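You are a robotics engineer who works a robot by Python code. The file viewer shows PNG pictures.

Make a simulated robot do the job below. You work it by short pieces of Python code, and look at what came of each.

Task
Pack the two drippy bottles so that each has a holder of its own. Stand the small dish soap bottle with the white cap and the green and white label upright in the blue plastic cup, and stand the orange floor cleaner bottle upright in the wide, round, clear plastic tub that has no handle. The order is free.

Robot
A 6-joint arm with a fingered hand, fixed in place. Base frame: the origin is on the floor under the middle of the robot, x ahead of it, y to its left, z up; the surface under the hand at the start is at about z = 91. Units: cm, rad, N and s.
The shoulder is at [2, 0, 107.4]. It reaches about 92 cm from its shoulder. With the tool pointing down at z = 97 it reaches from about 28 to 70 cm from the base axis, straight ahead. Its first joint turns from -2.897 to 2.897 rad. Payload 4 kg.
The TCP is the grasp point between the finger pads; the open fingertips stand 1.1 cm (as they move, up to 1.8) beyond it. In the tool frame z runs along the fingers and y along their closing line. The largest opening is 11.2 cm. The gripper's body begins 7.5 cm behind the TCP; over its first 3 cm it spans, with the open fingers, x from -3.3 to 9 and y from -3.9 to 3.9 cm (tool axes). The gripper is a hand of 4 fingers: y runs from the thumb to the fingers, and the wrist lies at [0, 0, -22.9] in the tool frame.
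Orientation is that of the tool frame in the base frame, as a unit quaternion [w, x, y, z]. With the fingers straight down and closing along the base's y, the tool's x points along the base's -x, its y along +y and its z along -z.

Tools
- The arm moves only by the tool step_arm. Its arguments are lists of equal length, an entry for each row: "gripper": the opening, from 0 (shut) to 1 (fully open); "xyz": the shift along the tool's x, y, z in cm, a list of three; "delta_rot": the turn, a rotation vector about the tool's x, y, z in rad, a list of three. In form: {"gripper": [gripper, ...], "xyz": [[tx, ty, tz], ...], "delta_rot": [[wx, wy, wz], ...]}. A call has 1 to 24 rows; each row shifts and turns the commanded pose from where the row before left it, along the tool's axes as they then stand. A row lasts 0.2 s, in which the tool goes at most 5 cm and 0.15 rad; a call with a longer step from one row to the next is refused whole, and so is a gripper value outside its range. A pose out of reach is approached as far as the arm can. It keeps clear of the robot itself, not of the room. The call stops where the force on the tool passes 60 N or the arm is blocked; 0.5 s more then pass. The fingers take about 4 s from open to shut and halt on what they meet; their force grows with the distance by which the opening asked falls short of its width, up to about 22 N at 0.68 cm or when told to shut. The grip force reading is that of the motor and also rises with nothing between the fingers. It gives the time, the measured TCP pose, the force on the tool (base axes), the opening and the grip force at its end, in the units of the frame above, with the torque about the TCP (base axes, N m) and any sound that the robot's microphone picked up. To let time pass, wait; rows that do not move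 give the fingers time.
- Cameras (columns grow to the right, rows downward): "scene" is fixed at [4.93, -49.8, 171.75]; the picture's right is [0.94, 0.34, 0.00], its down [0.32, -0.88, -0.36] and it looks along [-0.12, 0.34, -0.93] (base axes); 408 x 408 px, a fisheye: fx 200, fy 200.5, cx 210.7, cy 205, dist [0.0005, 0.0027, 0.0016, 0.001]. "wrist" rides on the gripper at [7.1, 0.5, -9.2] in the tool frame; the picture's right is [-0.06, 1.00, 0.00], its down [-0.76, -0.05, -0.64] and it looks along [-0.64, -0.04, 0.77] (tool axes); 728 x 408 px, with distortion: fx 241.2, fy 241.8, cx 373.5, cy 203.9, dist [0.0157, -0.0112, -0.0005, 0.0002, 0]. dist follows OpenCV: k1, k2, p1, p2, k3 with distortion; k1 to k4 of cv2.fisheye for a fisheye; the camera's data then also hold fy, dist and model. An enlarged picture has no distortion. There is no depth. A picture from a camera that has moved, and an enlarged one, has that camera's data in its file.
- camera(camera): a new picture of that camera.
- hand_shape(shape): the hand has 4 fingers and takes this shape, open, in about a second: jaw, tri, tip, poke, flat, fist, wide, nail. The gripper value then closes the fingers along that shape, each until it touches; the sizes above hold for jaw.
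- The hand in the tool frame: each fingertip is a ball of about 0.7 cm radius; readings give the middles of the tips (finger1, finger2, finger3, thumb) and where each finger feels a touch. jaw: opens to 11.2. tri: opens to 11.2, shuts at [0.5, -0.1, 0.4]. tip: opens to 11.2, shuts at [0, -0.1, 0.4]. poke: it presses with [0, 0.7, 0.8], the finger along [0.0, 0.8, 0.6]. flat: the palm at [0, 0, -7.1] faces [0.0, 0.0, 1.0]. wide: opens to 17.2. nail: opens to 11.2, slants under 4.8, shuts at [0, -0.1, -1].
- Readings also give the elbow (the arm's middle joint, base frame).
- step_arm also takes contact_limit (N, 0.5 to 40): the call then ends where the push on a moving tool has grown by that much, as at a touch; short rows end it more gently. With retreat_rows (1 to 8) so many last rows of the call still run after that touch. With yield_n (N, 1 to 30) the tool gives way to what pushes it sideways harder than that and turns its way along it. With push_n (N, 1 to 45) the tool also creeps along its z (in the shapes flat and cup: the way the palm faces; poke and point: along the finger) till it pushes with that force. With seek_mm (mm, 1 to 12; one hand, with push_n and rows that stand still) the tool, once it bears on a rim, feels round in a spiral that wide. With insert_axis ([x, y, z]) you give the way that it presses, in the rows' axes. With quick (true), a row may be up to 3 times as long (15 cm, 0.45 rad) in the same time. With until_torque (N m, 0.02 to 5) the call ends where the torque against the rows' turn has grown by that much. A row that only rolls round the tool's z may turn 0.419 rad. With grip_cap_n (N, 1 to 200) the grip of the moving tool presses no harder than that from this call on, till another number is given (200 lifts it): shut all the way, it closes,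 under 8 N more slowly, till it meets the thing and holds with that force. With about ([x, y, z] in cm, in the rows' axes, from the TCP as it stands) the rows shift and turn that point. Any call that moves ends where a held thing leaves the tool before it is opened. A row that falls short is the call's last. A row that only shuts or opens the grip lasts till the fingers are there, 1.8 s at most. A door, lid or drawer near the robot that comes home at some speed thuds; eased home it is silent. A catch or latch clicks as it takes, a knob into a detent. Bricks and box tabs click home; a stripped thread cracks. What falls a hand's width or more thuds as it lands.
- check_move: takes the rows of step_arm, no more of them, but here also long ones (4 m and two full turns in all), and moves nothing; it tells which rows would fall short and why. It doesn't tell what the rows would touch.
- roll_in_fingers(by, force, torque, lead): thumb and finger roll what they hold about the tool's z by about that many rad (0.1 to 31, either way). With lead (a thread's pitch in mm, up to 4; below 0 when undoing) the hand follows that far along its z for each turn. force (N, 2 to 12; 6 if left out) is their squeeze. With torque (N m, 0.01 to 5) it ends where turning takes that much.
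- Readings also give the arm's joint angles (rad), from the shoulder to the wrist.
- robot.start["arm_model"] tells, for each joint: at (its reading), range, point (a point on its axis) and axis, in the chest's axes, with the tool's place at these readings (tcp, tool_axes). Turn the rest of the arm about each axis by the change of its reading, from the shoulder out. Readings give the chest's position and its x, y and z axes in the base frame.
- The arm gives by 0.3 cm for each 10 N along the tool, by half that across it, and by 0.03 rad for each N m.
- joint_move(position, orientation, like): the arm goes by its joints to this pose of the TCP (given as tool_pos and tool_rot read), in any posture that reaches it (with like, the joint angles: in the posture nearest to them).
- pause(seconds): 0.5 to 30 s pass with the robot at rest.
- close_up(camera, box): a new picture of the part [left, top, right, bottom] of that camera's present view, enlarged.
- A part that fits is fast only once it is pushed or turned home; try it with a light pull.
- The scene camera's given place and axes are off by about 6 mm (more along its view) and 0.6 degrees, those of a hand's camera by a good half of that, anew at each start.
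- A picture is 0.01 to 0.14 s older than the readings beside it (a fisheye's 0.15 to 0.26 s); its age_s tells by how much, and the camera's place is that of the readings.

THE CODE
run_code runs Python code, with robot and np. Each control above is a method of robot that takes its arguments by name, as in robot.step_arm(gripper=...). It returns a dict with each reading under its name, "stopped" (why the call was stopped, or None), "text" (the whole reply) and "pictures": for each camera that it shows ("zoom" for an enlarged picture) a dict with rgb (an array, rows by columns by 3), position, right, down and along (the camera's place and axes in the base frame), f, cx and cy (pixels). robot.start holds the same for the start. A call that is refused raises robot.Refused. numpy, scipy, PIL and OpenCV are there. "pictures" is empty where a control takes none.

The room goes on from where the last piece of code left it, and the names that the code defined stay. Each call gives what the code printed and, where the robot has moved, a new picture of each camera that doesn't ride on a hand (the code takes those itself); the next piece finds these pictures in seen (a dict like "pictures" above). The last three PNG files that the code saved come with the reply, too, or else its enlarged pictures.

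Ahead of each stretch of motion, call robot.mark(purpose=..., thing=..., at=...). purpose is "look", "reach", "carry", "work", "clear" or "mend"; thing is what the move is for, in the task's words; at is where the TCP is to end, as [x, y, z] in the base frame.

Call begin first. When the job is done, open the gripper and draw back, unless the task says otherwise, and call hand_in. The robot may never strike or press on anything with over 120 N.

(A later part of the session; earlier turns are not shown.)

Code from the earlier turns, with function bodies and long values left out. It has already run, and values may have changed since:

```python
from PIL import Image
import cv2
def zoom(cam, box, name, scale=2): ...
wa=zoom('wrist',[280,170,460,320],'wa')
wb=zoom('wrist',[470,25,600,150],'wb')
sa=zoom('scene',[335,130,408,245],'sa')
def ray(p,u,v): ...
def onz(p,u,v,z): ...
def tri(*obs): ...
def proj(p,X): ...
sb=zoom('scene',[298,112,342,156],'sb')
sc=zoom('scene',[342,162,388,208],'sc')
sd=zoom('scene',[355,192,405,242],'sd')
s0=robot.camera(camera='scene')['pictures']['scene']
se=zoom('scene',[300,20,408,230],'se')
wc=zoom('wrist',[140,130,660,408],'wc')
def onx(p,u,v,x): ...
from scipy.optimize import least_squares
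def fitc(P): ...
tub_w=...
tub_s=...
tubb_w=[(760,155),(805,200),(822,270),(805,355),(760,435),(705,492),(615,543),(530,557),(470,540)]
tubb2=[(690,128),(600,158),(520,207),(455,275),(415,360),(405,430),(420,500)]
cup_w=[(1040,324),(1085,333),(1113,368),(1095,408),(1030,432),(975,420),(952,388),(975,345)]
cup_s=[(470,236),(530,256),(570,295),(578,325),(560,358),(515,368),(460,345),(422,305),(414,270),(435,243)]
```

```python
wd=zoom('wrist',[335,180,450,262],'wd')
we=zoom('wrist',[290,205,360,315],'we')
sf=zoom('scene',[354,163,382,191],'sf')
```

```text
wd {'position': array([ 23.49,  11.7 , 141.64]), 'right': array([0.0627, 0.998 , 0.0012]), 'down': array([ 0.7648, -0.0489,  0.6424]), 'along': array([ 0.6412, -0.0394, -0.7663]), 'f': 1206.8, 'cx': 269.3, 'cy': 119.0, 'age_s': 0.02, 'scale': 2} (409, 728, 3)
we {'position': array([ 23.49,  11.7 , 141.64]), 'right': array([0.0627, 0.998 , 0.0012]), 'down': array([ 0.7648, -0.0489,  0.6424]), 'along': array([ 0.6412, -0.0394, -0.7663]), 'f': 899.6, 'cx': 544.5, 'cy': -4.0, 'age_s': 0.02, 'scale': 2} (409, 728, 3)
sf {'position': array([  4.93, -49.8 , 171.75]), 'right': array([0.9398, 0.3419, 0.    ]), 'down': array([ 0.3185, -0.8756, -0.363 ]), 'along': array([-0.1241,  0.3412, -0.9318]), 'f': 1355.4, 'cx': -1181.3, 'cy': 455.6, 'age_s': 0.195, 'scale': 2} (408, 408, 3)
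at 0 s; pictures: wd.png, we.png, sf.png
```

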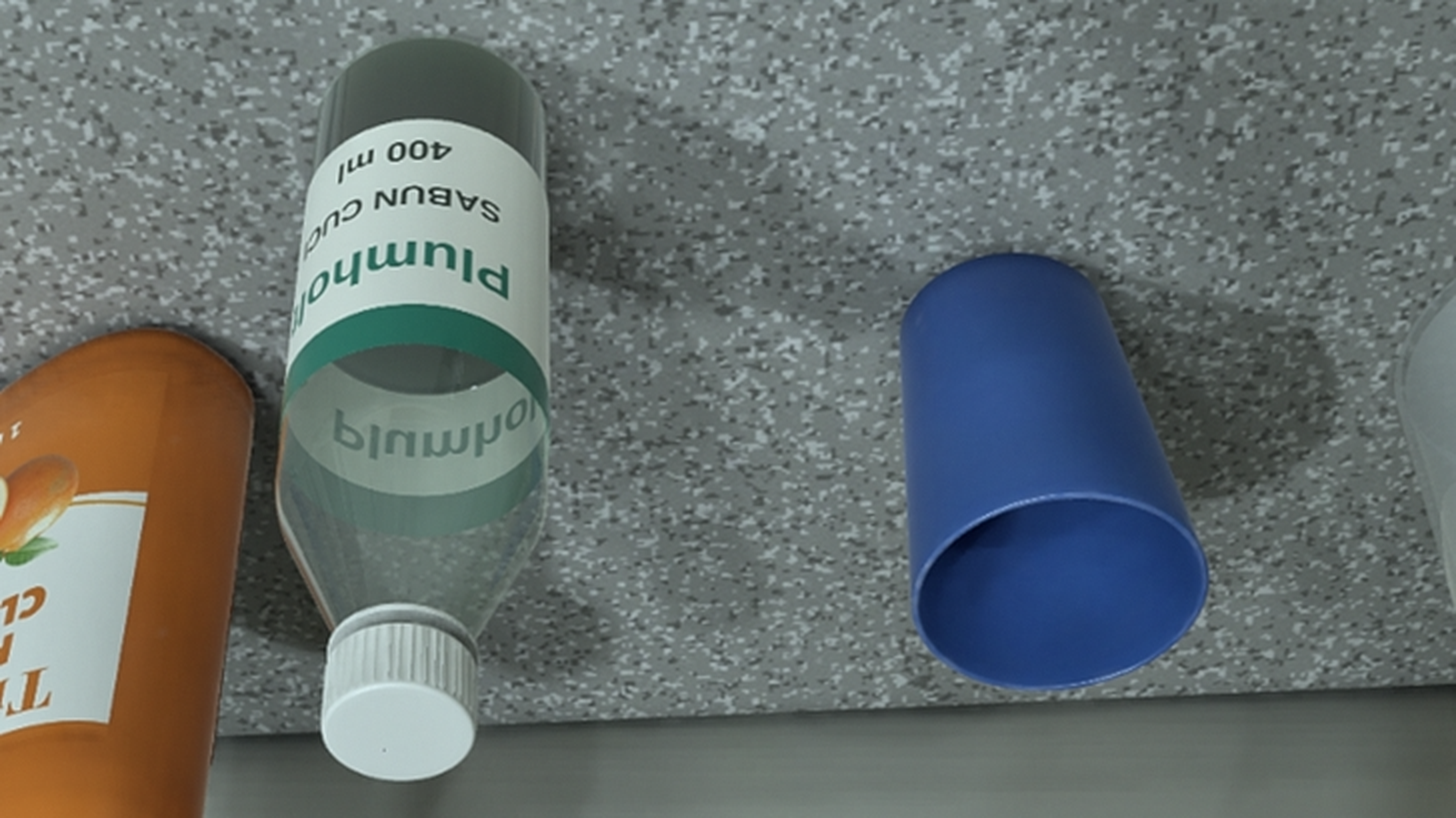

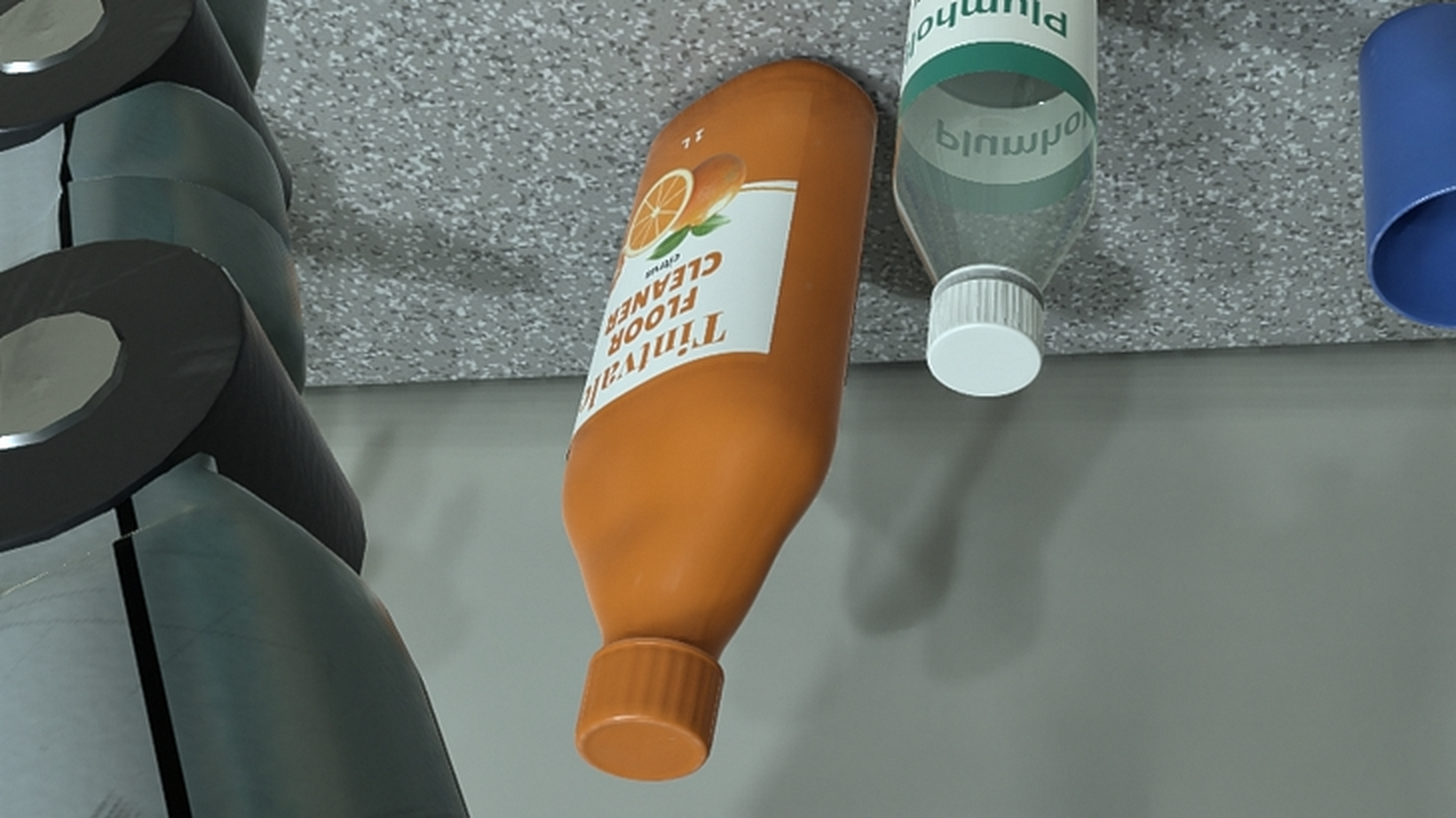

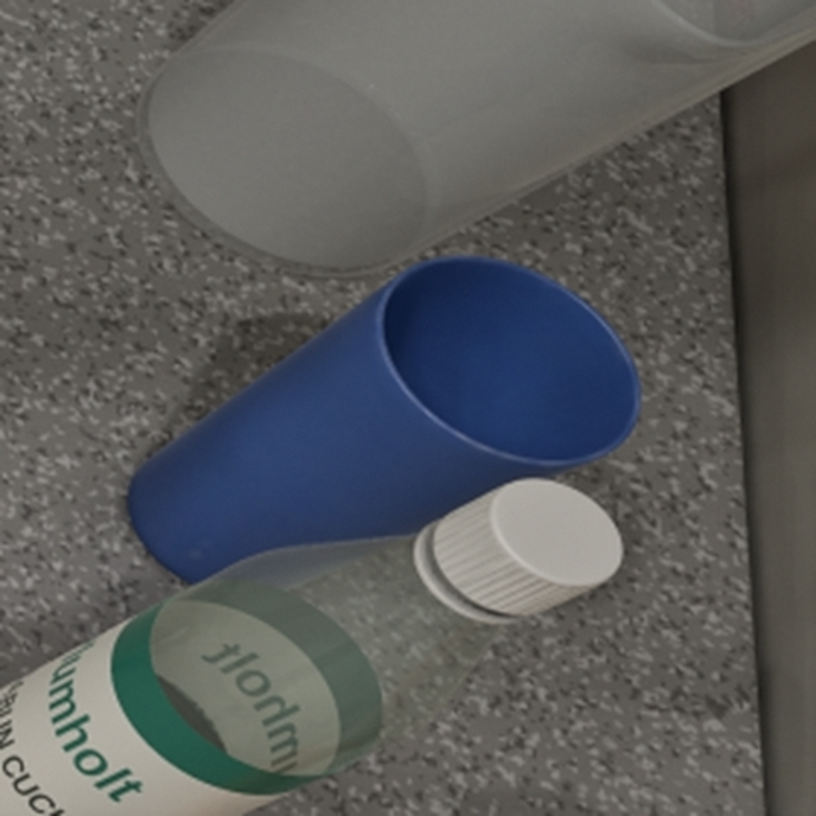

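```python
from scipy.spatial.transform import Rotation as Rot, Slerp
print('soap base',fitc([onz(wd,*uv,91.3) for uv in [(323,105),(340,72),(370,50),(405,39),(440,37),(480,46),(515,65),(538,95)]]))
lab_lo=[(315,175),(345,142),(385,123),(425,118),(470,125),(510,147),(540,180)]
lab_hi=[(288,400),(320,369),(365,349),(410,344),(460,350),(505,371),(540,405),(530,492),(480,526),(420,538),(360,529)]
capt=[(322,730),(345,697),(398,683),(450,695),(476,730),(455,765),(398,780),(345,766)]
for z in (94,94.5,95): print('lab_lo',z,fitc([onz(wd,*uv,z) for uv in lab_lo]))
for z in (101.5,102,102.5): print('lab_hi',z,fitc([onz(wd,*uv,z) for uv in lab_hi]))
for z in (111,111.5,112): print('cap',z,fitc([onz(wd,*uv,z) for uv in capt]))
cupb=[(902,320),(915,295),(945,271),(980,257),(1015,253),(1055,260),(1085,277)]
cupo=[(912,605),(935,555),(985,513),(1050,494),(1120,495),(1180,525),(1209,575),(1190,630),(1130,673),(1045,691),(970,678),(925,645)]
cupi=[(919,605),(942,559),(990,518),(1050,501),(1120,502),(1176,530),(1202,575),(1184,626),(1127,667),(1045,685),(973,672),(931,641)]
print('cupb',fitc([onz(wd,*uv,91.1) for uv in cupb]))
for z in (100.5,101,101.5): print('cup',z,fitc([onz(wd,*uv,z) for uv in cupo]),fitc([onz(wd,*uv,z) for uv in cupi]))
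def prof(p,uv,c):
    o,d=ray(p,*uv); t=((np.array(c)-o[:2])@d[:2])/(d[:2]@d[:2]); X=o+t*d
    return round(X[2],1), round(np.linalg.norm(X[:2]-c),2)
print([prof(wd,uv,(61.65,6.57)) for uv in [(318,130),(300,250),(283,400),(277,480),(285,540),(305,590),(328,632),(546,130),(550,300),(548,480),(530,560),(500,605),(478,638)]])
ocap=[(576,740),(595,720),(640,713),(690,722),(710,745),(690,772),(645,781),(598,769)]
for z in (115.5,116,116.5): print('ocap',z,fitc([onz(we,*uv,z) for uv in ocap]))
print([onz(we,*uv,91.3).round(2) for uv in [(655,138),(680,112),(720,85),(760,66),(800,58),(835,66),(862,85),(876,108)]])
AM=robot.start['arm_model']; CH=np.array(robot.start['chest position'])
def fk(q,full=False):
    T=np.eye(4); pts=[]
    for i in range(7):
        a=np.array(AM['axis'][i],float); p=np.array(AM['point'][i],float)
        pts.append(T[:3,:3]@p+T[:3,3]+CH)
        if np.linalg.norm(a)<0.5: continue
        R=Rot.from_rotvec(a/np.linalg.norm(a)*(q[i]-AM['at'][i])).as_matrix()
        M=np.eye(4); M[:3,:3]=R; M[:3,3]=p-R@p; T=T@M
    P=T[:3,:3]@np.array(AM['tcp'])+T[:3,3]+CH; R=T[:3,:3]@np.array(AM['tool_axes']).T
    return (P,R,np.array(pts)) if full else (P,R)
idx=[0,1,3,4,5,6]; RG=np.array(AM['range'])
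def ik(P,R,q0):
    def f(x):
        q=np.zeros(7); q[idx]=x; p,r=fk(q)
        return np.r_[p-P,30*Rot.from_matrix(r@R.T).as_rotvec()]
    s=least_squares(f,np.clip(np.array(q0)[idx],RG[idx,0]+1e-4,RG[idx,1]-1e-4),bounds=(RG[idx,0],RG[idx,1]))
    q=np.zeros(7); q[idx]=s.x; return q,np.linalg.norm(s.fun)
def Rside(head,pitch):
    h,p=np.radians(head),np.radians(pitch)
    z=np.array([np.cos(h)*np.cos(p),np.sin(h)*np.cos(p),-np.sin(p)]); x=np.array([np.cos(h)*np.sin(p),np.sin(h)*np.sin(p),np.cos(p)])
    return np.stack([x,np.cross(z,x),z],1)
np.set_printoptions(precision=2,suppress=True)
qg=[0,0.6,0,2,0,-0.8,1.57]
for P,h,p in [((53.3,5.65,107),6.3,20),((61.7,6.6,103.5),6.3,20),((70,21.9,116),17.9,20),((70,21.9,104),17.9,20),((72.3,-4.1,105),-40,20),((65,2,108),-40,20),((72.3,-4.1,105),-25,20),((36.8,38.3,105),47.7,20),((36.8,38.3,116),47.7,20),((36.8,38.3,105),25,20)]:
    print(P,h,p,ik(np.array(P),Rside(h,p),qg))
```

```text
soap base (array([61.71,  6.58]), np.float64(2.97), np.float64(0.014))
lab_lo 94 (array([62.36,  6.45]), np.float64(3.07), np.float64(0.015))
lab_lo 94.5 (array([61.96,  6.51]), np.float64(3.04), np.float64(0.015))
lab_lo 95 (array([61.55,  6.56]), np.float64(3.01), np.float64(0.015))
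lab_hi 101.5 (array([63.15,  6.32]), np.float64(3.18), np.float64(0.018))
lab_hi 102 (array([62.65,  6.39]), np.float64(3.14), np.float64(0.018))
lab_hi 102.5 (array([62.16,  6.45]), np.float64(3.1), np.float64(0.018))
cap 111 (array([61.81,  6.52]), np.float64(1.53), np.float64(0.02))
cap 111.5 (array([61.19,  6.61]), np.float64(1.51), np.float64(0.019))
cap 112 (array([60.56,  6.69]), np.float64(1.48), np.float64(0.019))
cupb (array([70.  , 21.91]), np.float64(2.88), np.float64(0.009))
cup 100.5 (array([70.58, 22.05]), np.float64(3.75), np.float64(0.037)) (array([70.57, 22.05]), np.float64(3.53), np.float64(0.036))
cup 101 (array([70.  , 21.93]), np.float64(3.7), np.float64(0.036)) (array([70.  , 21.93]), np.float64(3.48), np.float64(0.035))
cup 101.5 (array([69.43, 21.8 ]), np.float64(3.66), np.float64(0.036)) (array([69.42, 21.8 ]), np.float64(3.44), np.float64(0.035))
[(np.float64(92.0), np.float64(2.97)), (np.float64(96.8), np.float64(3.07)), (np.float64(102.1), np.float64(3.07)), (np.float64(104.6), np.float64(3.0)), (np.float64(106.3), np.float64(2.68)), (np.float64(107.6), np.float64(2.16)), (np.float64(108.7), np.float64(1.6)), (np.float64(91.4), np.float64(2.97)), (np.float64(98.2), np.float64(3.04)), (np.float64(104.2), np.float64(2.97)), (np.float64(106.5), np.float64(2.57)), (np.float64(107.8), np.float64(1.94)), (np.float64(108.6), np.float64(1.5))]
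ocap 115.5 (array([73.25, -4.44]), np.float64(1.99), np.float64(0.074))
ocap 116 (array([72.3 , -4.13]), np.float64(1.95), np.float64(0.073))
ocap 116.5 (array([71.35, -3.82]), np.float64(1.91), np.float64(0.072))
[array([71.95, -8.33, 91.3 ]), array([70.62, -7.06, 91.3 ]), array([69.31, -5.24, 91.3 ]), array([68.44, -3.54, 91.3 ]), array([68.13, -1.97, 91.3 ]), array([68.62, -0.72, 91.3 ]), array([69.65,  0.16, 91.3 ]), array([70.89,  0.53, 91.3 ])]
(53.3, 5.65, 107) 6.3 20 (array([-0.11,  0.37,  0.  ,  2.46,  0.  , -0.91,  1.57]), np.float64(2.4396527227162913e-14))
(61.7, 6.6, 103.5) 6.3 20 (array([-0.11,  0.57,  0.  ,  2.2 ,  0.  , -0.85,  1.57]), np.float64(4.469224805517185e-14))
(70, 21.9, 116) 17.9 20 (array([-0.31,  0.55,  0.  ,  1.65, -0.  , -0.28,  1.57]), np.float64(1.2762456756264765e-11))
(70, 21.9, 104) 17.9 20 (array([-0.31,  0.74,  0.  ,  1.76, -0.  , -0.58,  1.57]), np.float64(2.0367556667089634e-12))
(72.3, -4.1, 105) -40 20 (array([-0.29,  0.88,  0.  ,  1.46,  0.91, -0.12,  2.2 ]), np.float64(1.8833255561220726e-11))
(65, 2, 108) -40 20 (array([-0.47,  0.74,  0.  ,  1.7 ,  1.04, -0.07,  2.35]), np.float64(1.0528172851067638e-10))
(72.3, -4.1, 105) -25 20 (array([-0.19,  0.77,  0.  ,  1.68,  0.63, -0.38,  2.08]), np.float64(3.5062097790324034e-12))
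(36.8, 38.3, 105) 47.7 20 (array([-0.84,  0.43,  0.  ,  2.47,  0.01, -0.98,  1.58]), np.float64(9.224090825580281e-14))
(36.8, 38.3, 116) 47.7 20 (array([-0.84,  0.14,  0.  ,  2.35,  0.  , -0.56,  1.57]), np.float64(4.345876158293285e-14))
(36.8, 38.3, 105) 25 20 (array([-1.29,  0.56,  0.  ,  2.4 ,  1.01, -0.58,  2.65]), np.float64(3.7489508532206266e-14))
at 0 s; pictures: none, as the robot has not moved
```

```python
ob_w=np.array([onz(we,*uv,91.3)[:2] for uv in [(655,138),(680,112),(720,85),(760,66),(800,58),(835,66),(862,85),(876,108)]])
ob_s=np.array([onz(sd,*uv,91.3)[:2] for uv in [(78,384),(67,398),(65,415),(72,440),(90,475),(115,510),(140,531),(165,540),(190,539)]])
sb_s=fitc([onz(sc,*uv,91.3) for uv in [(88,560),(77,580),(77,602),(90,628),(115,648),(145,657),(170,653)]]); print(sb_s)
ob_s2=ob_s-(sb_s[0]-np.array([61.71,6.58])); print(ob_s2)
def se_res(x,P):
    c=x[:2]; a,b,th,n=x[2:6]; d=P-c; u=d@[np.cos(th),np.sin(th)]; v=d@[-np.sin(th),np.cos(th)]
    k=(np.abs(u/a)**n+np.abs(v/b)**n)**(1/n); return (1-1/k)*np.linalg.norm(d,axis=1)
def f(x):
    cc=fitc([onz(we,*uv,116) for uv in ocap])[0]+(x[8]-116)*np.array([-1.9,0.62])
    return np.r_[se_res(x,ob_w),se_res(x,ob_s2+x[6:8]),0.2*x[6:8],(x[:2]-cc),0.1*(x[8]-116.1)]
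s=least_squares(f,[72.3,-4.1,5,3,-0.9,2.6,0,0,116]); print(s.x,np.degrees(s.x[4]),np.abs(s.fun).max())
q0=np.array(robot.start['joint angles'])
q1,_=ik(np.array([52.5,5.55,108]),Rside(6.3,22),qg); print(q1)
for t in np.linspace(0,1,9):
    P,R,pts=fk(q0+(q1-q0)*t,True); print(round(t,2),P,R[:,2],'wrist',pts[5],'elbow',pts[3],'cam',P+R@[7.1,.5,-9.2])
```

```text
(array([62.86,  7.17]), np.float64(2.89), np.float64(0.039))
[[69.16 -0.35]
 [68.55 -1.52]
 [68.46 -2.7 ]
 [68.9  -4.2 ]
 [69.97 -6.1 ]
 [71.4  -7.83]
 [72.8  -8.65]
 [74.19 -8.71]
 [75.57 -8.14]]
[ 72.21  -4.11   5.     3.09  -0.98   2.41  -0.23   0.05 116.04] -56.108133069407344 0.08055909806808492
[-0.11  0.31  0.    2.47  0.   -0.82  1.57]
0.0 [ 30.71  11.17 132.39] [ 0.  0. -1.] wrist [ 30.67  11.16 155.26] elbow [  3.6    0.59 146.41] cam [ 23.6   11.67 141.58]
0.12 [ 36.91  12.3  127.43] [ 0.14  0.05 -0.99] wrist [ 33.69  11.16 150.05] elbow [  5.26   1.11 146.29] cam [ 29.25  14.95 135.78]
0.25 [ 42.27  12.75 122.78] [ 0.28  0.09 -0.96] wrist [ 35.88  10.7  144.64] elbow [  6.95   1.53 146.1 ] cam [ 35.02  17.21 130.7 ]
0.38 [ 46.69  12.56 118.57] [ 0.42  0.12 -0.9 ] wrist [ 37.2    9.86 139.2 ] elbow [  8.66   1.83 145.83] cam [ 40.41  18.14 126.61]
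0.5 [ 50.07  11.82 114.94] [ 0.54  0.13 -0.83] wrist [ 37.64   8.74 133.88] elbow [ 10.37   2.02 145.48] cam [ 44.88  17.62 123.58]
0.62 [ 52.34  10.63 111.98] [ 0.66  0.14 -0.74] wrist [ 37.22   7.42 128.83] elbow [ 12.09   2.1  145.06] cam [ 47.96  15.69 121.5 ]
0.75 [ 53.49   9.12 109.8 ] [ 0.77  0.14 -0.63] wrist [ 35.98   6.   124.18] elbow [ 13.8    2.06 144.56] cam [ 49.31  12.58 120.09]
0.88 [ 53.53   7.38 108.46] [ 0.85  0.12 -0.51] wrist [ 34.02   4.57 120.05] elbow [ 15.49   1.91 143.98] cam [ 48.84   8.66 119.03]
1.0 [ 52.5    5.55 108.  ] [ 0.92  0.1  -0.37] wrist [ 31.42   3.22 116.56] elbow [ 17.16   1.65 143.34] cam [ 46.72   4.41 118.03]
at 0 s; pictures: none, as the robot has not moved
```

```python
def quat(R):
    x,y,z,w=Rot.from_matrix(R).as_quat(); return [float(w),float(x),float(y),float(z)]
def pose(r):
    w,x,y,z=r['tool_rot']; return np.array(r['tool_pos'],float),Rot.from_quat([x,y,z,w]).as_matrix()
R1=Rside(6.3,22); G1=np.array([61.7,6.57,103.8]); PG1=G1-10*R1[:,2]
q1,_=ik(PG1,R1,qg)
robot.mark(purpose='reach',thing='small dish soap bottle',at=G1.tolist())
r=robot.joint_move(position=PG1.tolist(),orientation=quat(R1),like=q1.tolist()); print(r['text'], PG1, quat(R1))
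w1=robot.camera(camera='wrist')['pictures']['wrist']; w1['scale']=2
Image.fromarray(w1['rgb']).resize((1456,816),Image.LANCZOS).save('w1.png')
r1=r
```

```text
clock: 3.7
tool_pos: [52.47, 5.62, 107.47]
tool_rot: [-0.032, 0.829, 0.046, 0.557]
contact_force: [-1.1, -0.3, 0.5]
wrist_torque: [0.01, 0.01, -0.04]
grip_width: 11.2
finger_force: 0.1
shape: jaw
fingertips: [[1.83, 6.21, 0.53], [0.01, 6.27, 0.43], [-1.93, 6.14, 0.5], [-0.01, -6.37, 0.28]]
joint angles: [-0.099, 0.318, 0.0, 2.471, -0.023, -0.831, 1.552]
elbow: [17.57, 1.52, 142.99]
chest position: [-0.02, -0.05, 107.42]
chest axes: [[1.0, 0.0, 0.0], [0.0, 1.0, 0.0], [0.0, 0.0, 1.0]] [ 52.48   5.55 107.55] [-0.030727750651480448, 0.8277849775730685, 0.04555576376607683, 0.5583480174872518]
at 4 s; pictures: scene, w1.png
```

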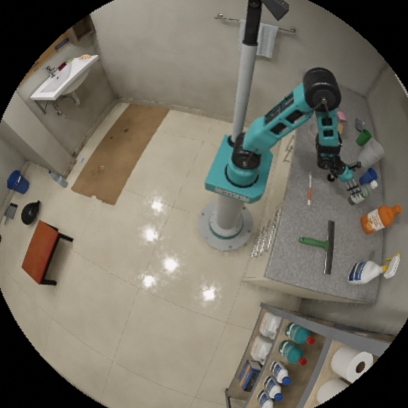

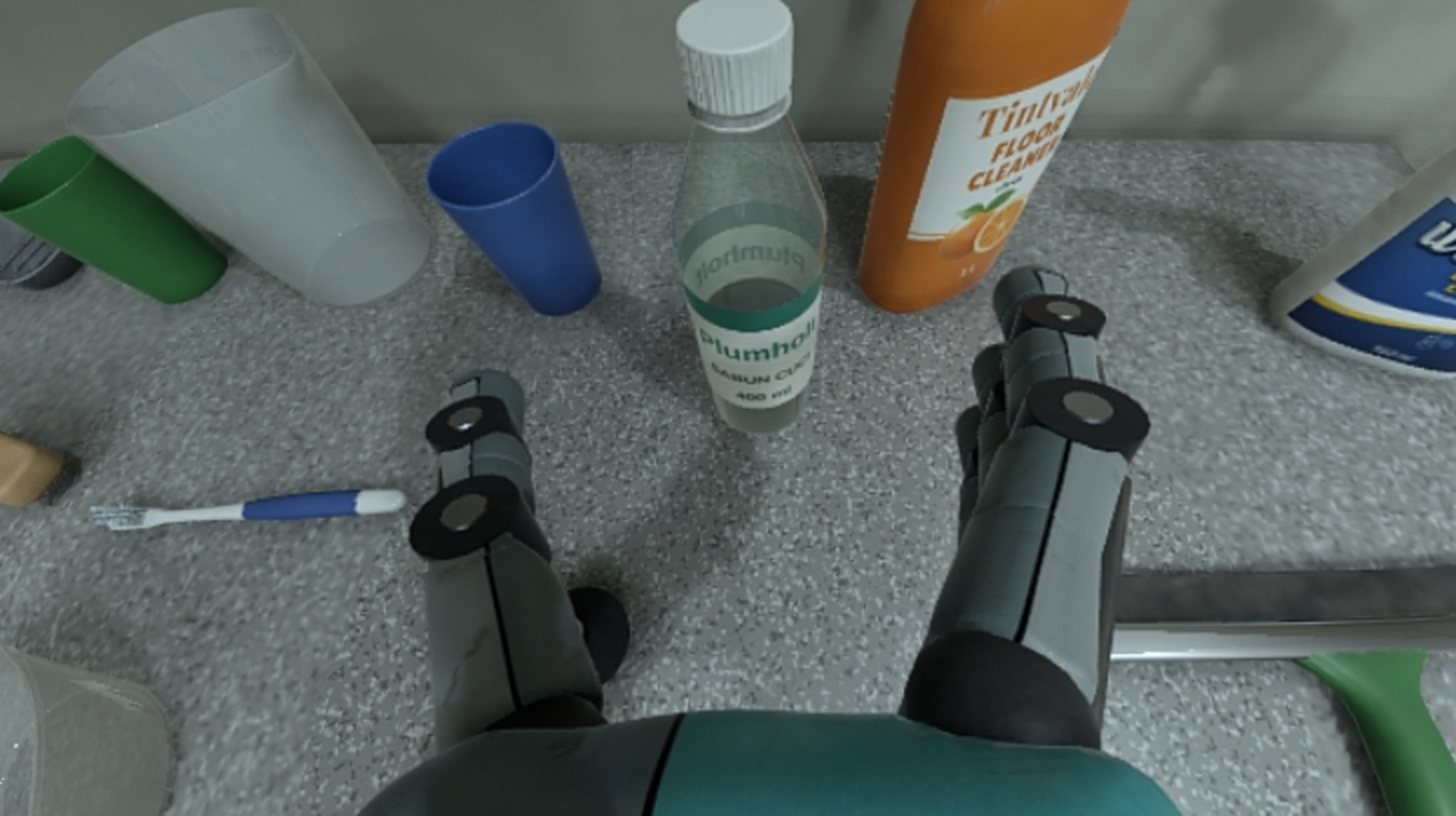

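```python
def circ(c,z,r,n=72):
    t=np.linspace(0,2*np.pi,n); return np.c_[c[0]+r*np.cos(t),c[1]+r*np.sin(t),np.full(n,z)]
def sell(c,z,a,b,th,nn=2.4,n=72):
    t=np.linspace(0,2*np.pi,n); u=a*np.sign(np.cos(t))*np.abs(np.cos(t))**(2/nn); v=b*np.sign(np.sin(t))*np.abs(np.sin(t))**(2/nn)
    return np.c_[c[0]+u*np.cos(th)-v*np.sin(th),c[1]+u*np.sin(th)+v*np.cos(th),np.full(n,z)]
def overlay(p,curves,name):
    s=p.get('scale',1); im=np.array(Image.fromarray(p['rgb']).resize((p['rgb'].shape[1]*s,p['rgb'].shape[0]*s),Image.LANCZOS))
    for C in curves:
        for u,v in proj(p,C):
            if abs(u)<5000 and abs(v)<5000: cv2.circle(im,(int(round(u)),int(round(v))),1,(255,0,0),-1)
    Image.fromarray(im).save(name+'.png')
S=(61.7,6.57); C=(70.0,21.92); O=(72.21,-4.11)
cur=[circ(S,91.3,2.97),circ(S,94.8,3.03),circ(S,102.95,3.05),circ(S,111.1,1.52),circ(C,101,3.7),circ(C,91.1,2.88),sell(O,91.3,5,3.09,-0.98)]
wf=zoom('wrist',[320,0,440,225],'wf'); overlay(wf,cur,'wf')
wg=zoom('wrist',[200,52,315,165],'wg'); overlay(wg,cur,'wg')
wh=zoom('wrist',[415,0,580,170],'wh'); overlay(wh,cur,'wh')
```

```text
wf {'position': array([ 46.66,   4.5 , 117.53]), 'right': array([ 0.09, -0.99, -0.06]), 'down': array([-0.88, -0.05, -0.46]), 'along': array([ 0.46,  0.1 , -0.88]), 'f': 442.1, 'cx': 352.0, 'cy': 370.1, 'age_s': 0.017, 'scale': 2} (409, 728, 3)
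wg {'position': array([ 46.66,   4.5 , 117.53]), 'right': array([ 0.09, -0.99, -0.06]), 'down': array([-0.88, -0.05, -0.46]), 'along': array([ 0.46,  0.1 , -0.88]), 'f': 879.0, 'cx': 784.7, 'cy': 548.9, 'age_s': 0.017, 'scale': 2} (409, 728, 3)
wh {'position': array([ 46.66,   4.5 , 117.53]), 'right': array([ 0.09, -0.99, -0.06]), 'down': array([-0.88, -0.05, -0.46]), 'along': array([ 0.46,  0.1 , -0.88]), 'f': 581.0, 'cx': 65.8, 'cy': 489.3, 'age_s': 0.017, 'scale': 2} (409, 728, 3)
at 4 s; pictures: wf.png, wg.png, wh.png
```

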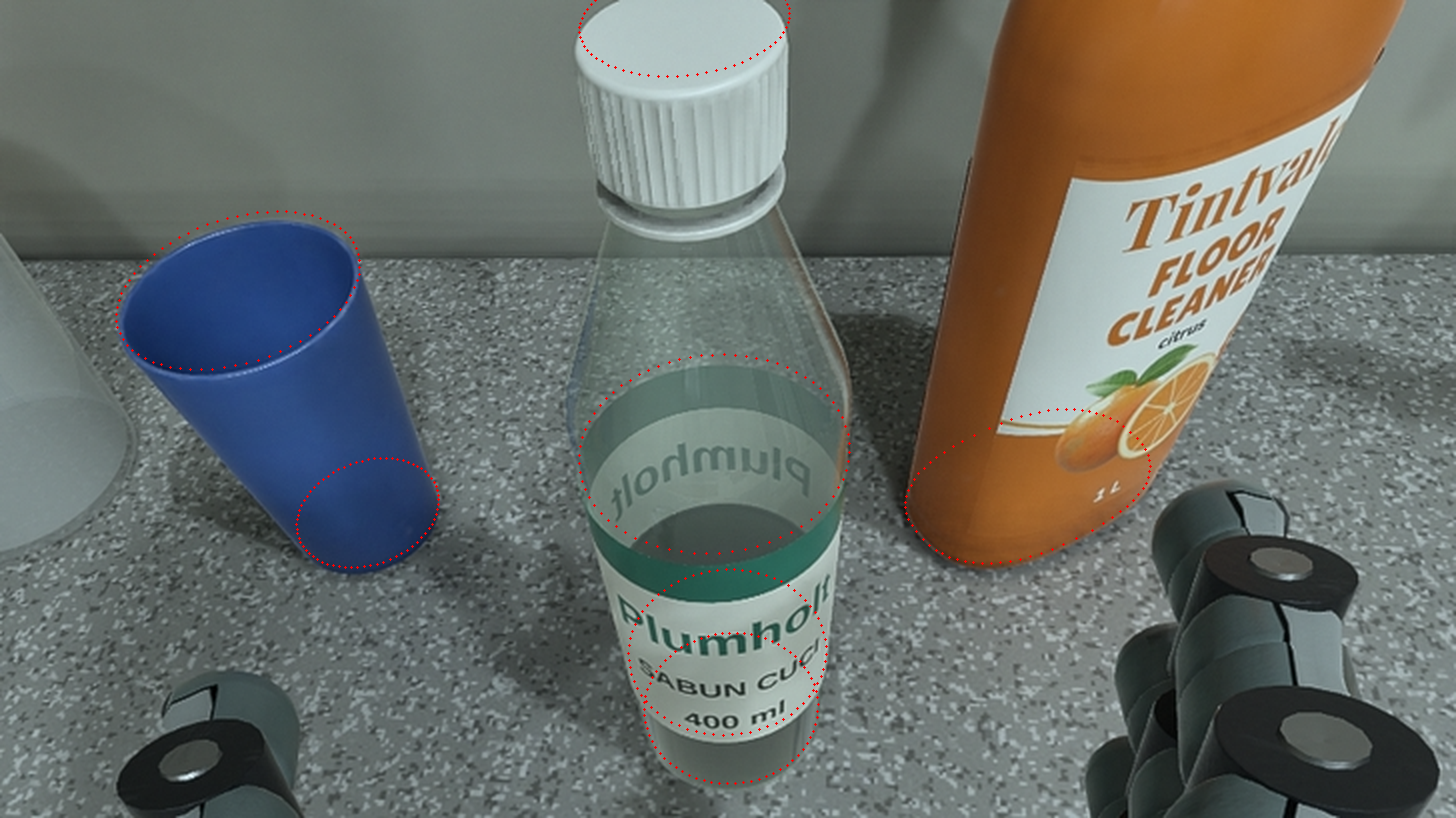

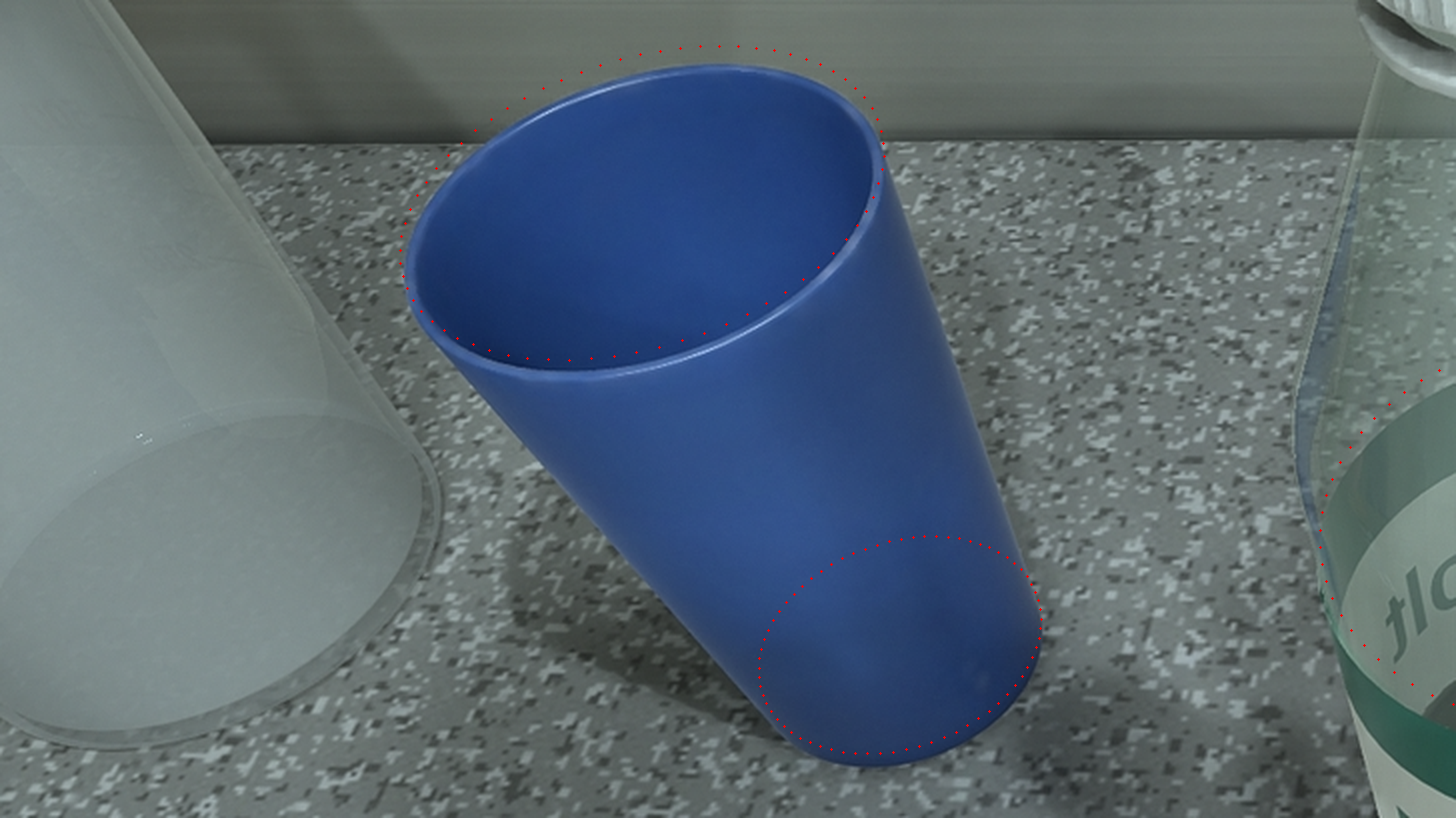

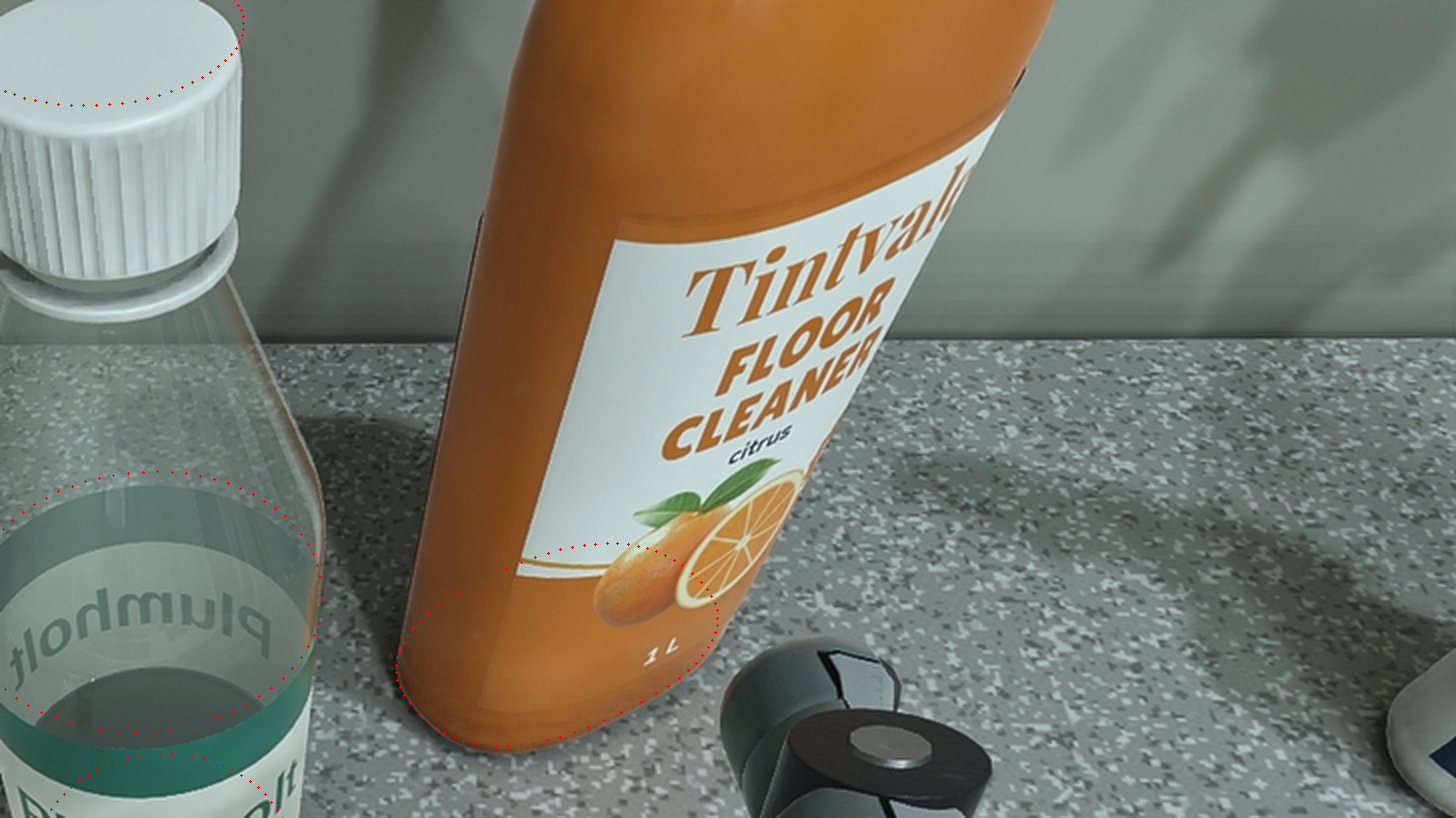

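```python
def rows_from(P0,R0,poses):
    xyz=[];rot=[]
    for P,R in poses:
        xyz.append((R0.T@(P-P0)).tolist()); rot.append(Rot.from_matrix(R0.T@R).as_rotvec().tolist()); P0,R0=P,R
    return xyz,rot
def ease(n):
    t=np.arange(1,n+1)/n; return 0.35*t+0.65*(3*t**2-2*t**3)
def line(P0,R0,P1,R1,n,e=True):
    sl=Slerp([0,1],Rot.from_matrix([R0,R1])); ts=ease(n) if e else np.arange(1,n+1)/n
    return [(P0+(P1-P0)*t,sl(min(t,1)).as_matrix()) for t in ts]
def wpic(name,curves=()):
    w=robot.camera(camera='wrist')['pictures']['wrist']; w['scale']=2; overlay(w,curves,name); return w
S=(61.6,6.55); C=(69.85,21.85); O=(72.1,-4.1)
G1=np.array([S[0],S[1],103.6])
P,R=pose(r1)
xyz,rot=rows_from(P,R,line(P,R,G1,R1,7))
r=robot.step_arm(gripper=np.linspace(0.97,0.78,7).tolist(),xyz=xyz,delta_rot=rot); print(r['text'])
if r['stopped'] is None:
    r=robot.step_arm(gripper=[0,0],xyz=[[0,0,0]]*2,delta_rot=[[0,0,0]]*2,grip_cap_n=16); print(r['text'])
r2=r
w2=wpic('w2',[circ(S,91.3,2.97),circ(S,102.8,3.05),circ(C,100.85,3.7)])
sg=zoom('scene',[335,155,395,215],'sg')
```

```text
clock: 5.5
tool_pos: [61.55, 6.39, 103.74]
tool_rot: [-0.027, 0.826, 0.044, 0.561]
contact_force: [0.0, -0.3, -0.2]
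wrist_torque: [0.02, 0.0, 0.03]
grip_width: 9.0
finger_force: 10.9
shape: jaw
fingertips: [[1.88, 4.97, 0.42], [0.0, 5.0, 0.57], [-1.91, 5.05, 0.57], [0.0, -4.99, 0.38]]
joint angles: [-0.108, 0.552, 0.0, 2.192, 0.005, -0.796, 1.571]
elbow: [25.43, 2.69, 138.41]
joints allow a turn about the tool's z of: [1.396, -4.538]
chest position: [-0.02, -0.05, 107.42]
chest axes: [[1.0, 0.0, 0.0], [0.0, 1.0, 0.0], [0.0, 0.0, 1.0]]
clock: 8.2
tool_pos: [61.58, 6.37, 103.73]
tool_rot: [-0.028, 0.826, 0.046, 0.561]
contact_force: [0.8, -0.3, 0.4]
mean force: [0.07, -0.16, 0.09]
wrist_torque: [-0.04, -0.02, -0.03]
grip_width: 5.05
finger_force: 16.2
shape: jaw
fingertips: [[1.96, 2.57, 0.54], [-0.05, 3.19, 0.45], [-1.91, 3.0, 0.39], [0.02, -3.67, 0.26]]
touch: [[1.68, 2.28, 0.42], [-0.15, 2.69, 0.31], [-1.88, 2.59, 0.52], [-0.01, -3.2, -0.01]]
joint angles: [-0.108, 0.553, 0.0, 2.192, 0.005, -0.796, 1.569]
elbow: [25.43, 2.69, 138.41]
joints allow a turn about the tool's z of: [1.396, -4.538]
chest position: [-0.02, -0.05, 107.42]
chest axes: [[1.0, 0.0, 0.0], [0.0, 1.0, 0.0], [0.0, 0.0, 1.0]]
sg {'position': array([  4.93, -49.8 , 171.75]), 'right': array([0.94, 0.34, 0.  ]), 'down': array([ 0.32, -0.88, -0.36]), 'along': array([-0.12,  0.34, -0.93]), 'f': 643.2, 'cx': -461.0, 'cy': 298.6, 'age_s': 0.176, 'scale': 2} (408, 408, 3)
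at 8 s; pictures: scene, w2.png, sg.png
```

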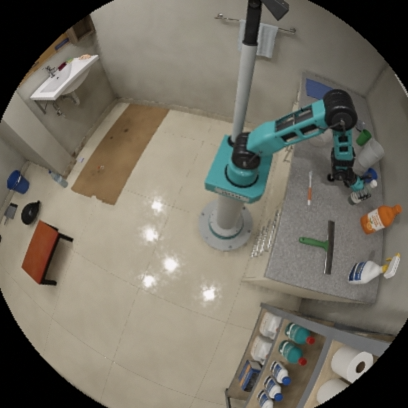

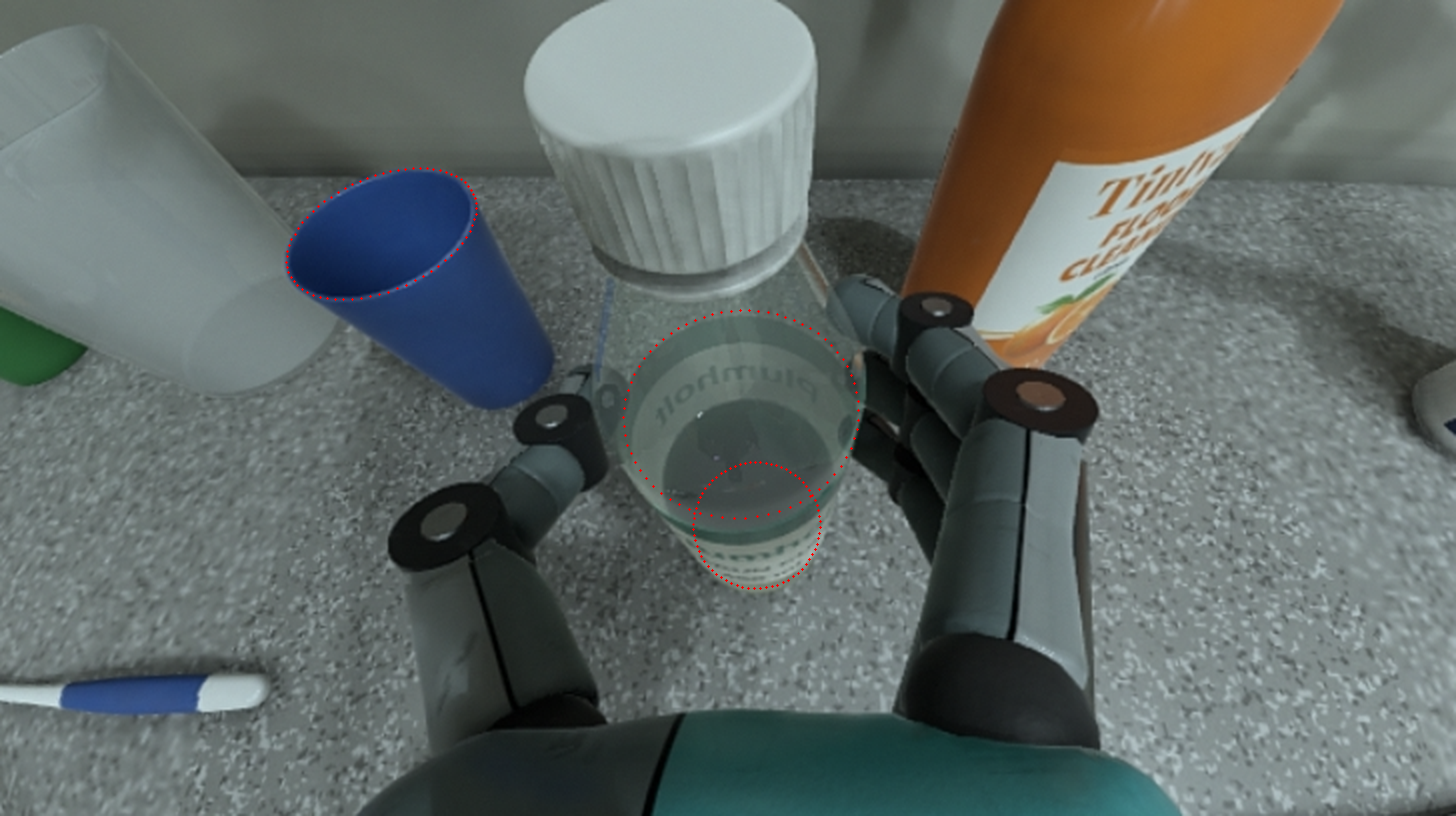

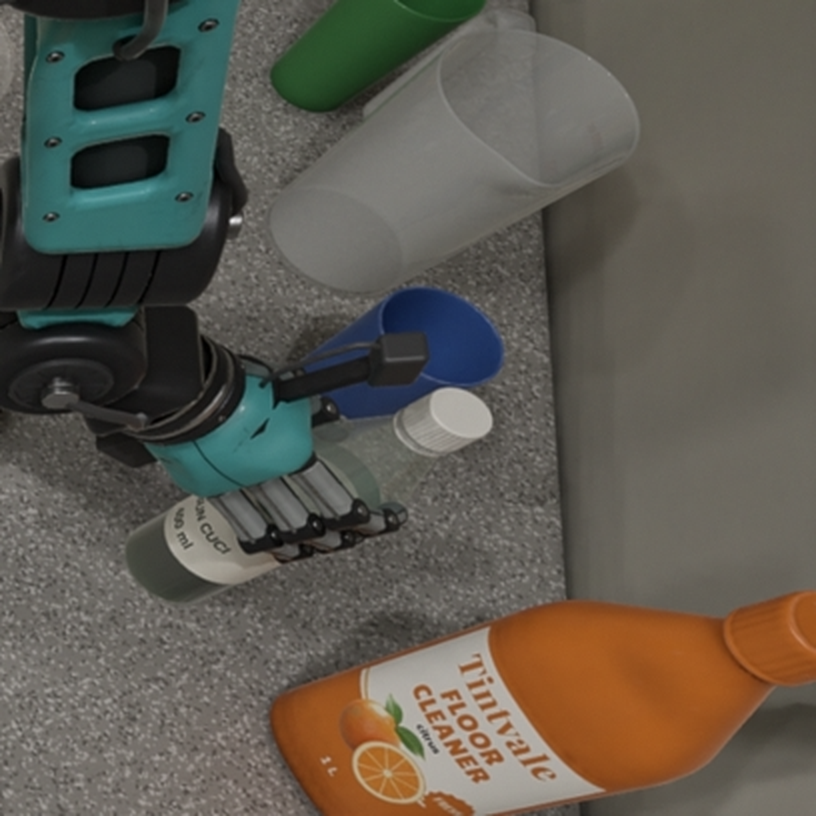

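```python
jb=fitc([onz(wg,*uv,91.1) for uv in [(440,490),(436,555),(400,615),(330,675),(240,725),(140,749),(60,745),(5,722)]]); print(jb)
print('spout',tri((w1,291,52),(sg,543,186)))
for z in (106,107,108): print(z,fitc([onz(w1,*uv,z) for uv in [(66,118),(85,80),(140,38),(200,14),(250,8),(100,137),(150,128)]]))
wi=zoom('wrist',[290,130,450,305],'wi'); overlay(wi,[circ(S,91.3,2.97),circ(S,94.7,3.03),circ(S,102.8,3.05)],'wi')
P2,R2=pose(r2)
def bez(pts,t):
    pts=[np.array(p,float) for p in pts]
    while len(pts)>1: pts=[a+(b-a)*t for a,b in zip(pts[:-1],pts[1:])]
    return pts[0]
offS=R2.T@(np.array([S[0],S[1],91.0])-P2); print(offS)
dh=np.radians(11)
R3=Rot.from_rotvec([0,0,dh]).as_matrix()@R2
P3=np.array([C[0],C[1],103.0])-R3@offS
ts=ease(16)
path=[(bez([P2,P2+[0,0,11],P2+[0,1,15],P3+[-2,-4,2.5],P3],t),Rot.from_rotvec([0,0,dh*(3*t*t-2*t**3)]).as_matrix()@R2) for t in ts]
for P,R in path:
    b=P+R@offS; print(b,round(np.linalg.norm(b[:2]-C),1))
xyz,rot=rows_from(P2,R2,path)
print(robot.check_move(gripper=[0]*16,xyz=xyz,delta_rot=rot)['text'])
```

```text
(array([71.47, 37.84]), np.float64(4.98), np.float64(0.033))
spout (array([ 74.82,  34.01, 104.17]), [0.07, 0.07])
106 (array([70.35, 36.37]), np.float64(5.66), np.float64(0.113))
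107 (array([68.3, 33.6]), np.float64(5.17), np.float64(0.103))
108 (array([66.24, 30.84]), np.float64(4.68), np.float64(0.093))
wi {'position': array([ 55.57,   5.26, 113.78]), 'right': array([ 0.08, -1.  , -0.05]), 'down': array([-0.88, -0.05, -0.47]), 'along': array([ 0.47,  0.09, -0.88]), 'f': 565.5, 'cx': 372.1, 'cy': 172.5, 'age_s': 0.035, 'scale': 2} (409, 728, 3)
[-11.82  -0.24   4.73]
[61.6   6.56 92.25] 17.4
[61.61  6.59 93.94] 17.3
[61.64  6.7  95.88] 17.2
[61.75  6.96 97.89] 17.0
[61.96  7.43 99.78] 16.4
[ 62.34   8.19 101.44] 15.6
[ 62.9    9.29 102.78] 14.4
[ 63.67  10.71 103.75] 12.7
[ 64.61  12.4  104.36] 10.8
[ 65.65  14.25 104.62] 8.7
[ 66.7   16.12 104.61] 6.5
[ 67.69  17.87 104.39] 4.5
[ 68.52  19.36 104.05] 2.8
[ 69.16  20.53 103.65] 1.5
[ 69.6   21.35 103.28] 0.6
[ 69.85  21.85 103.  ] 0.0
every row is in reach
fingertips at the last pose, as now bent (base frame): [[71.8, 19.6, 117.3], [71.3, 18.9, 115.5], [70.6, 18.6, 113.8], [69.1, 25.3, 115.6]]
at 8 s; pictures: scene, wi.png
```

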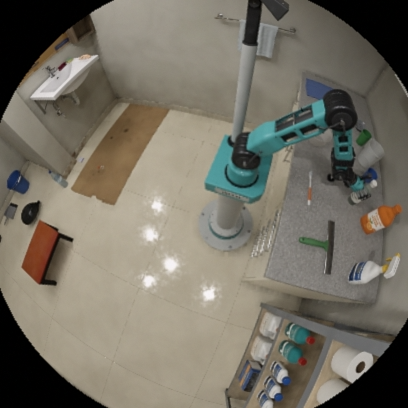

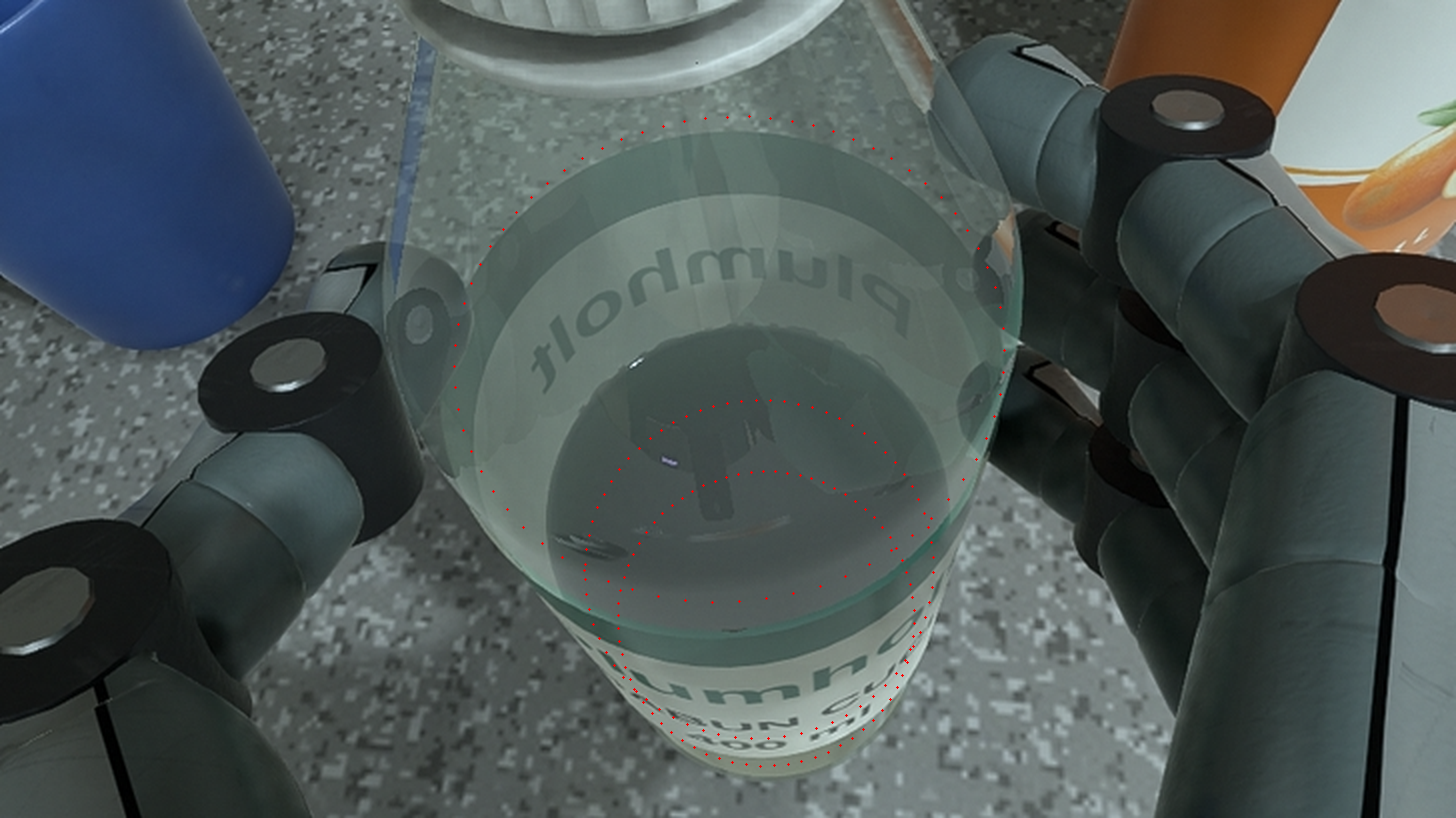

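```python
robot.mark(purpose='carry',thing='small dish soap bottle to the blue plastic cup',at=(P3-[0,0,8.5]).tolist())
r=robot.step_arm(gripper=[0]*16,xyz=xyz,delta_rot=rot); print(r['text'],P3,quat(R3)); r3=r
P,R=pose(r3)
def inhand(Cv,Pa,Ra,Pb,Rb): return (Cv-Pa)@Ra@Rb.T+Pb
bc=[circ(S,91.3,2.97),circ(S,94.7,3.03),circ(S,102.8,3.05)]
cur=[inhand(c,P2,R2,P,R) for c in bc]+[circ(C,100.85,3.7),circ(C,91.1,2.88)]
w3=wpic('w3')
wj=zoom('wrist',[290,130,450,345],'wj'); overlay(wj,cur,'wj')
sh=zoom('scene',[352,152,398,198],'sh')
```

```text
clock: 11.7
tool_pos: [69.95, 21.89, 115.73]
tool_rot: [-0.083, 0.818, 0.122, 0.557]
contact_force: [0.0, -0.4, -3.0]
wrist_torque: [-0.02, 0.0, -0.01]
grip_width: 4.95
finger_force: 15.7
shape: jaw
fingertips: [[1.99, 2.36, 0.38], [-0.01, 2.96, 0.35], [-1.91, 3.0, 0.39], [0.07, -3.63, 0.27]]
touch: [[1.72, 2.0, 0.22], [-0.08, 2.65, 0.31], [-1.87, 2.6, 0.54], [0.0, -3.13, 0.17]]
joint angles: [-0.321, 0.55, 0.0, 1.642, 0.024, -0.246, 1.585]
elbow: [24.18, 7.7, 138.82]
joints allow a turn about the tool's z of: [1.396, -4.538]
chest position: [-0.01, -0.04, 107.42]
chest axes: [[1.0, 0.0, -0.0001], [0.0, 1.0, -0.0001], [0.0001, 0.0001, 1.0]] [ 69.86  21.67 115.73] [-0.08164476553182828, 0.817830474589402, 0.12496325247982336, 0.5557622087042176]
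wj {'position': array([ 64.4 ,  19.84, 125.62]), 'right': array([ 0.27, -0.96, -0.06]), 'down': array([-0.85, -0.21, -0.48]), 'along': array([ 0.45,  0.18, -0.88]), 'f': 460.8, 'cx': 370.6, 'cy': 140.6, 'age_s': 0.018, 'scale': 2} (409, 728, 3)
sh {'position': array([  4.93, -49.8 , 171.75]), 'right': array([0.94, 0.34, 0.  ]), 'down': array([ 0.32, -0.88, -0.36]), 'along': array([-0.12,  0.34, -0.93]), 'f': 746.6, 'cx': -636.8, 'cy': 366.8, 'age_s': 0.192, 'scale': 2} (408, 408, 3)
at 12 s; pictures: scene, w3.png, wj.png, sh.png
```

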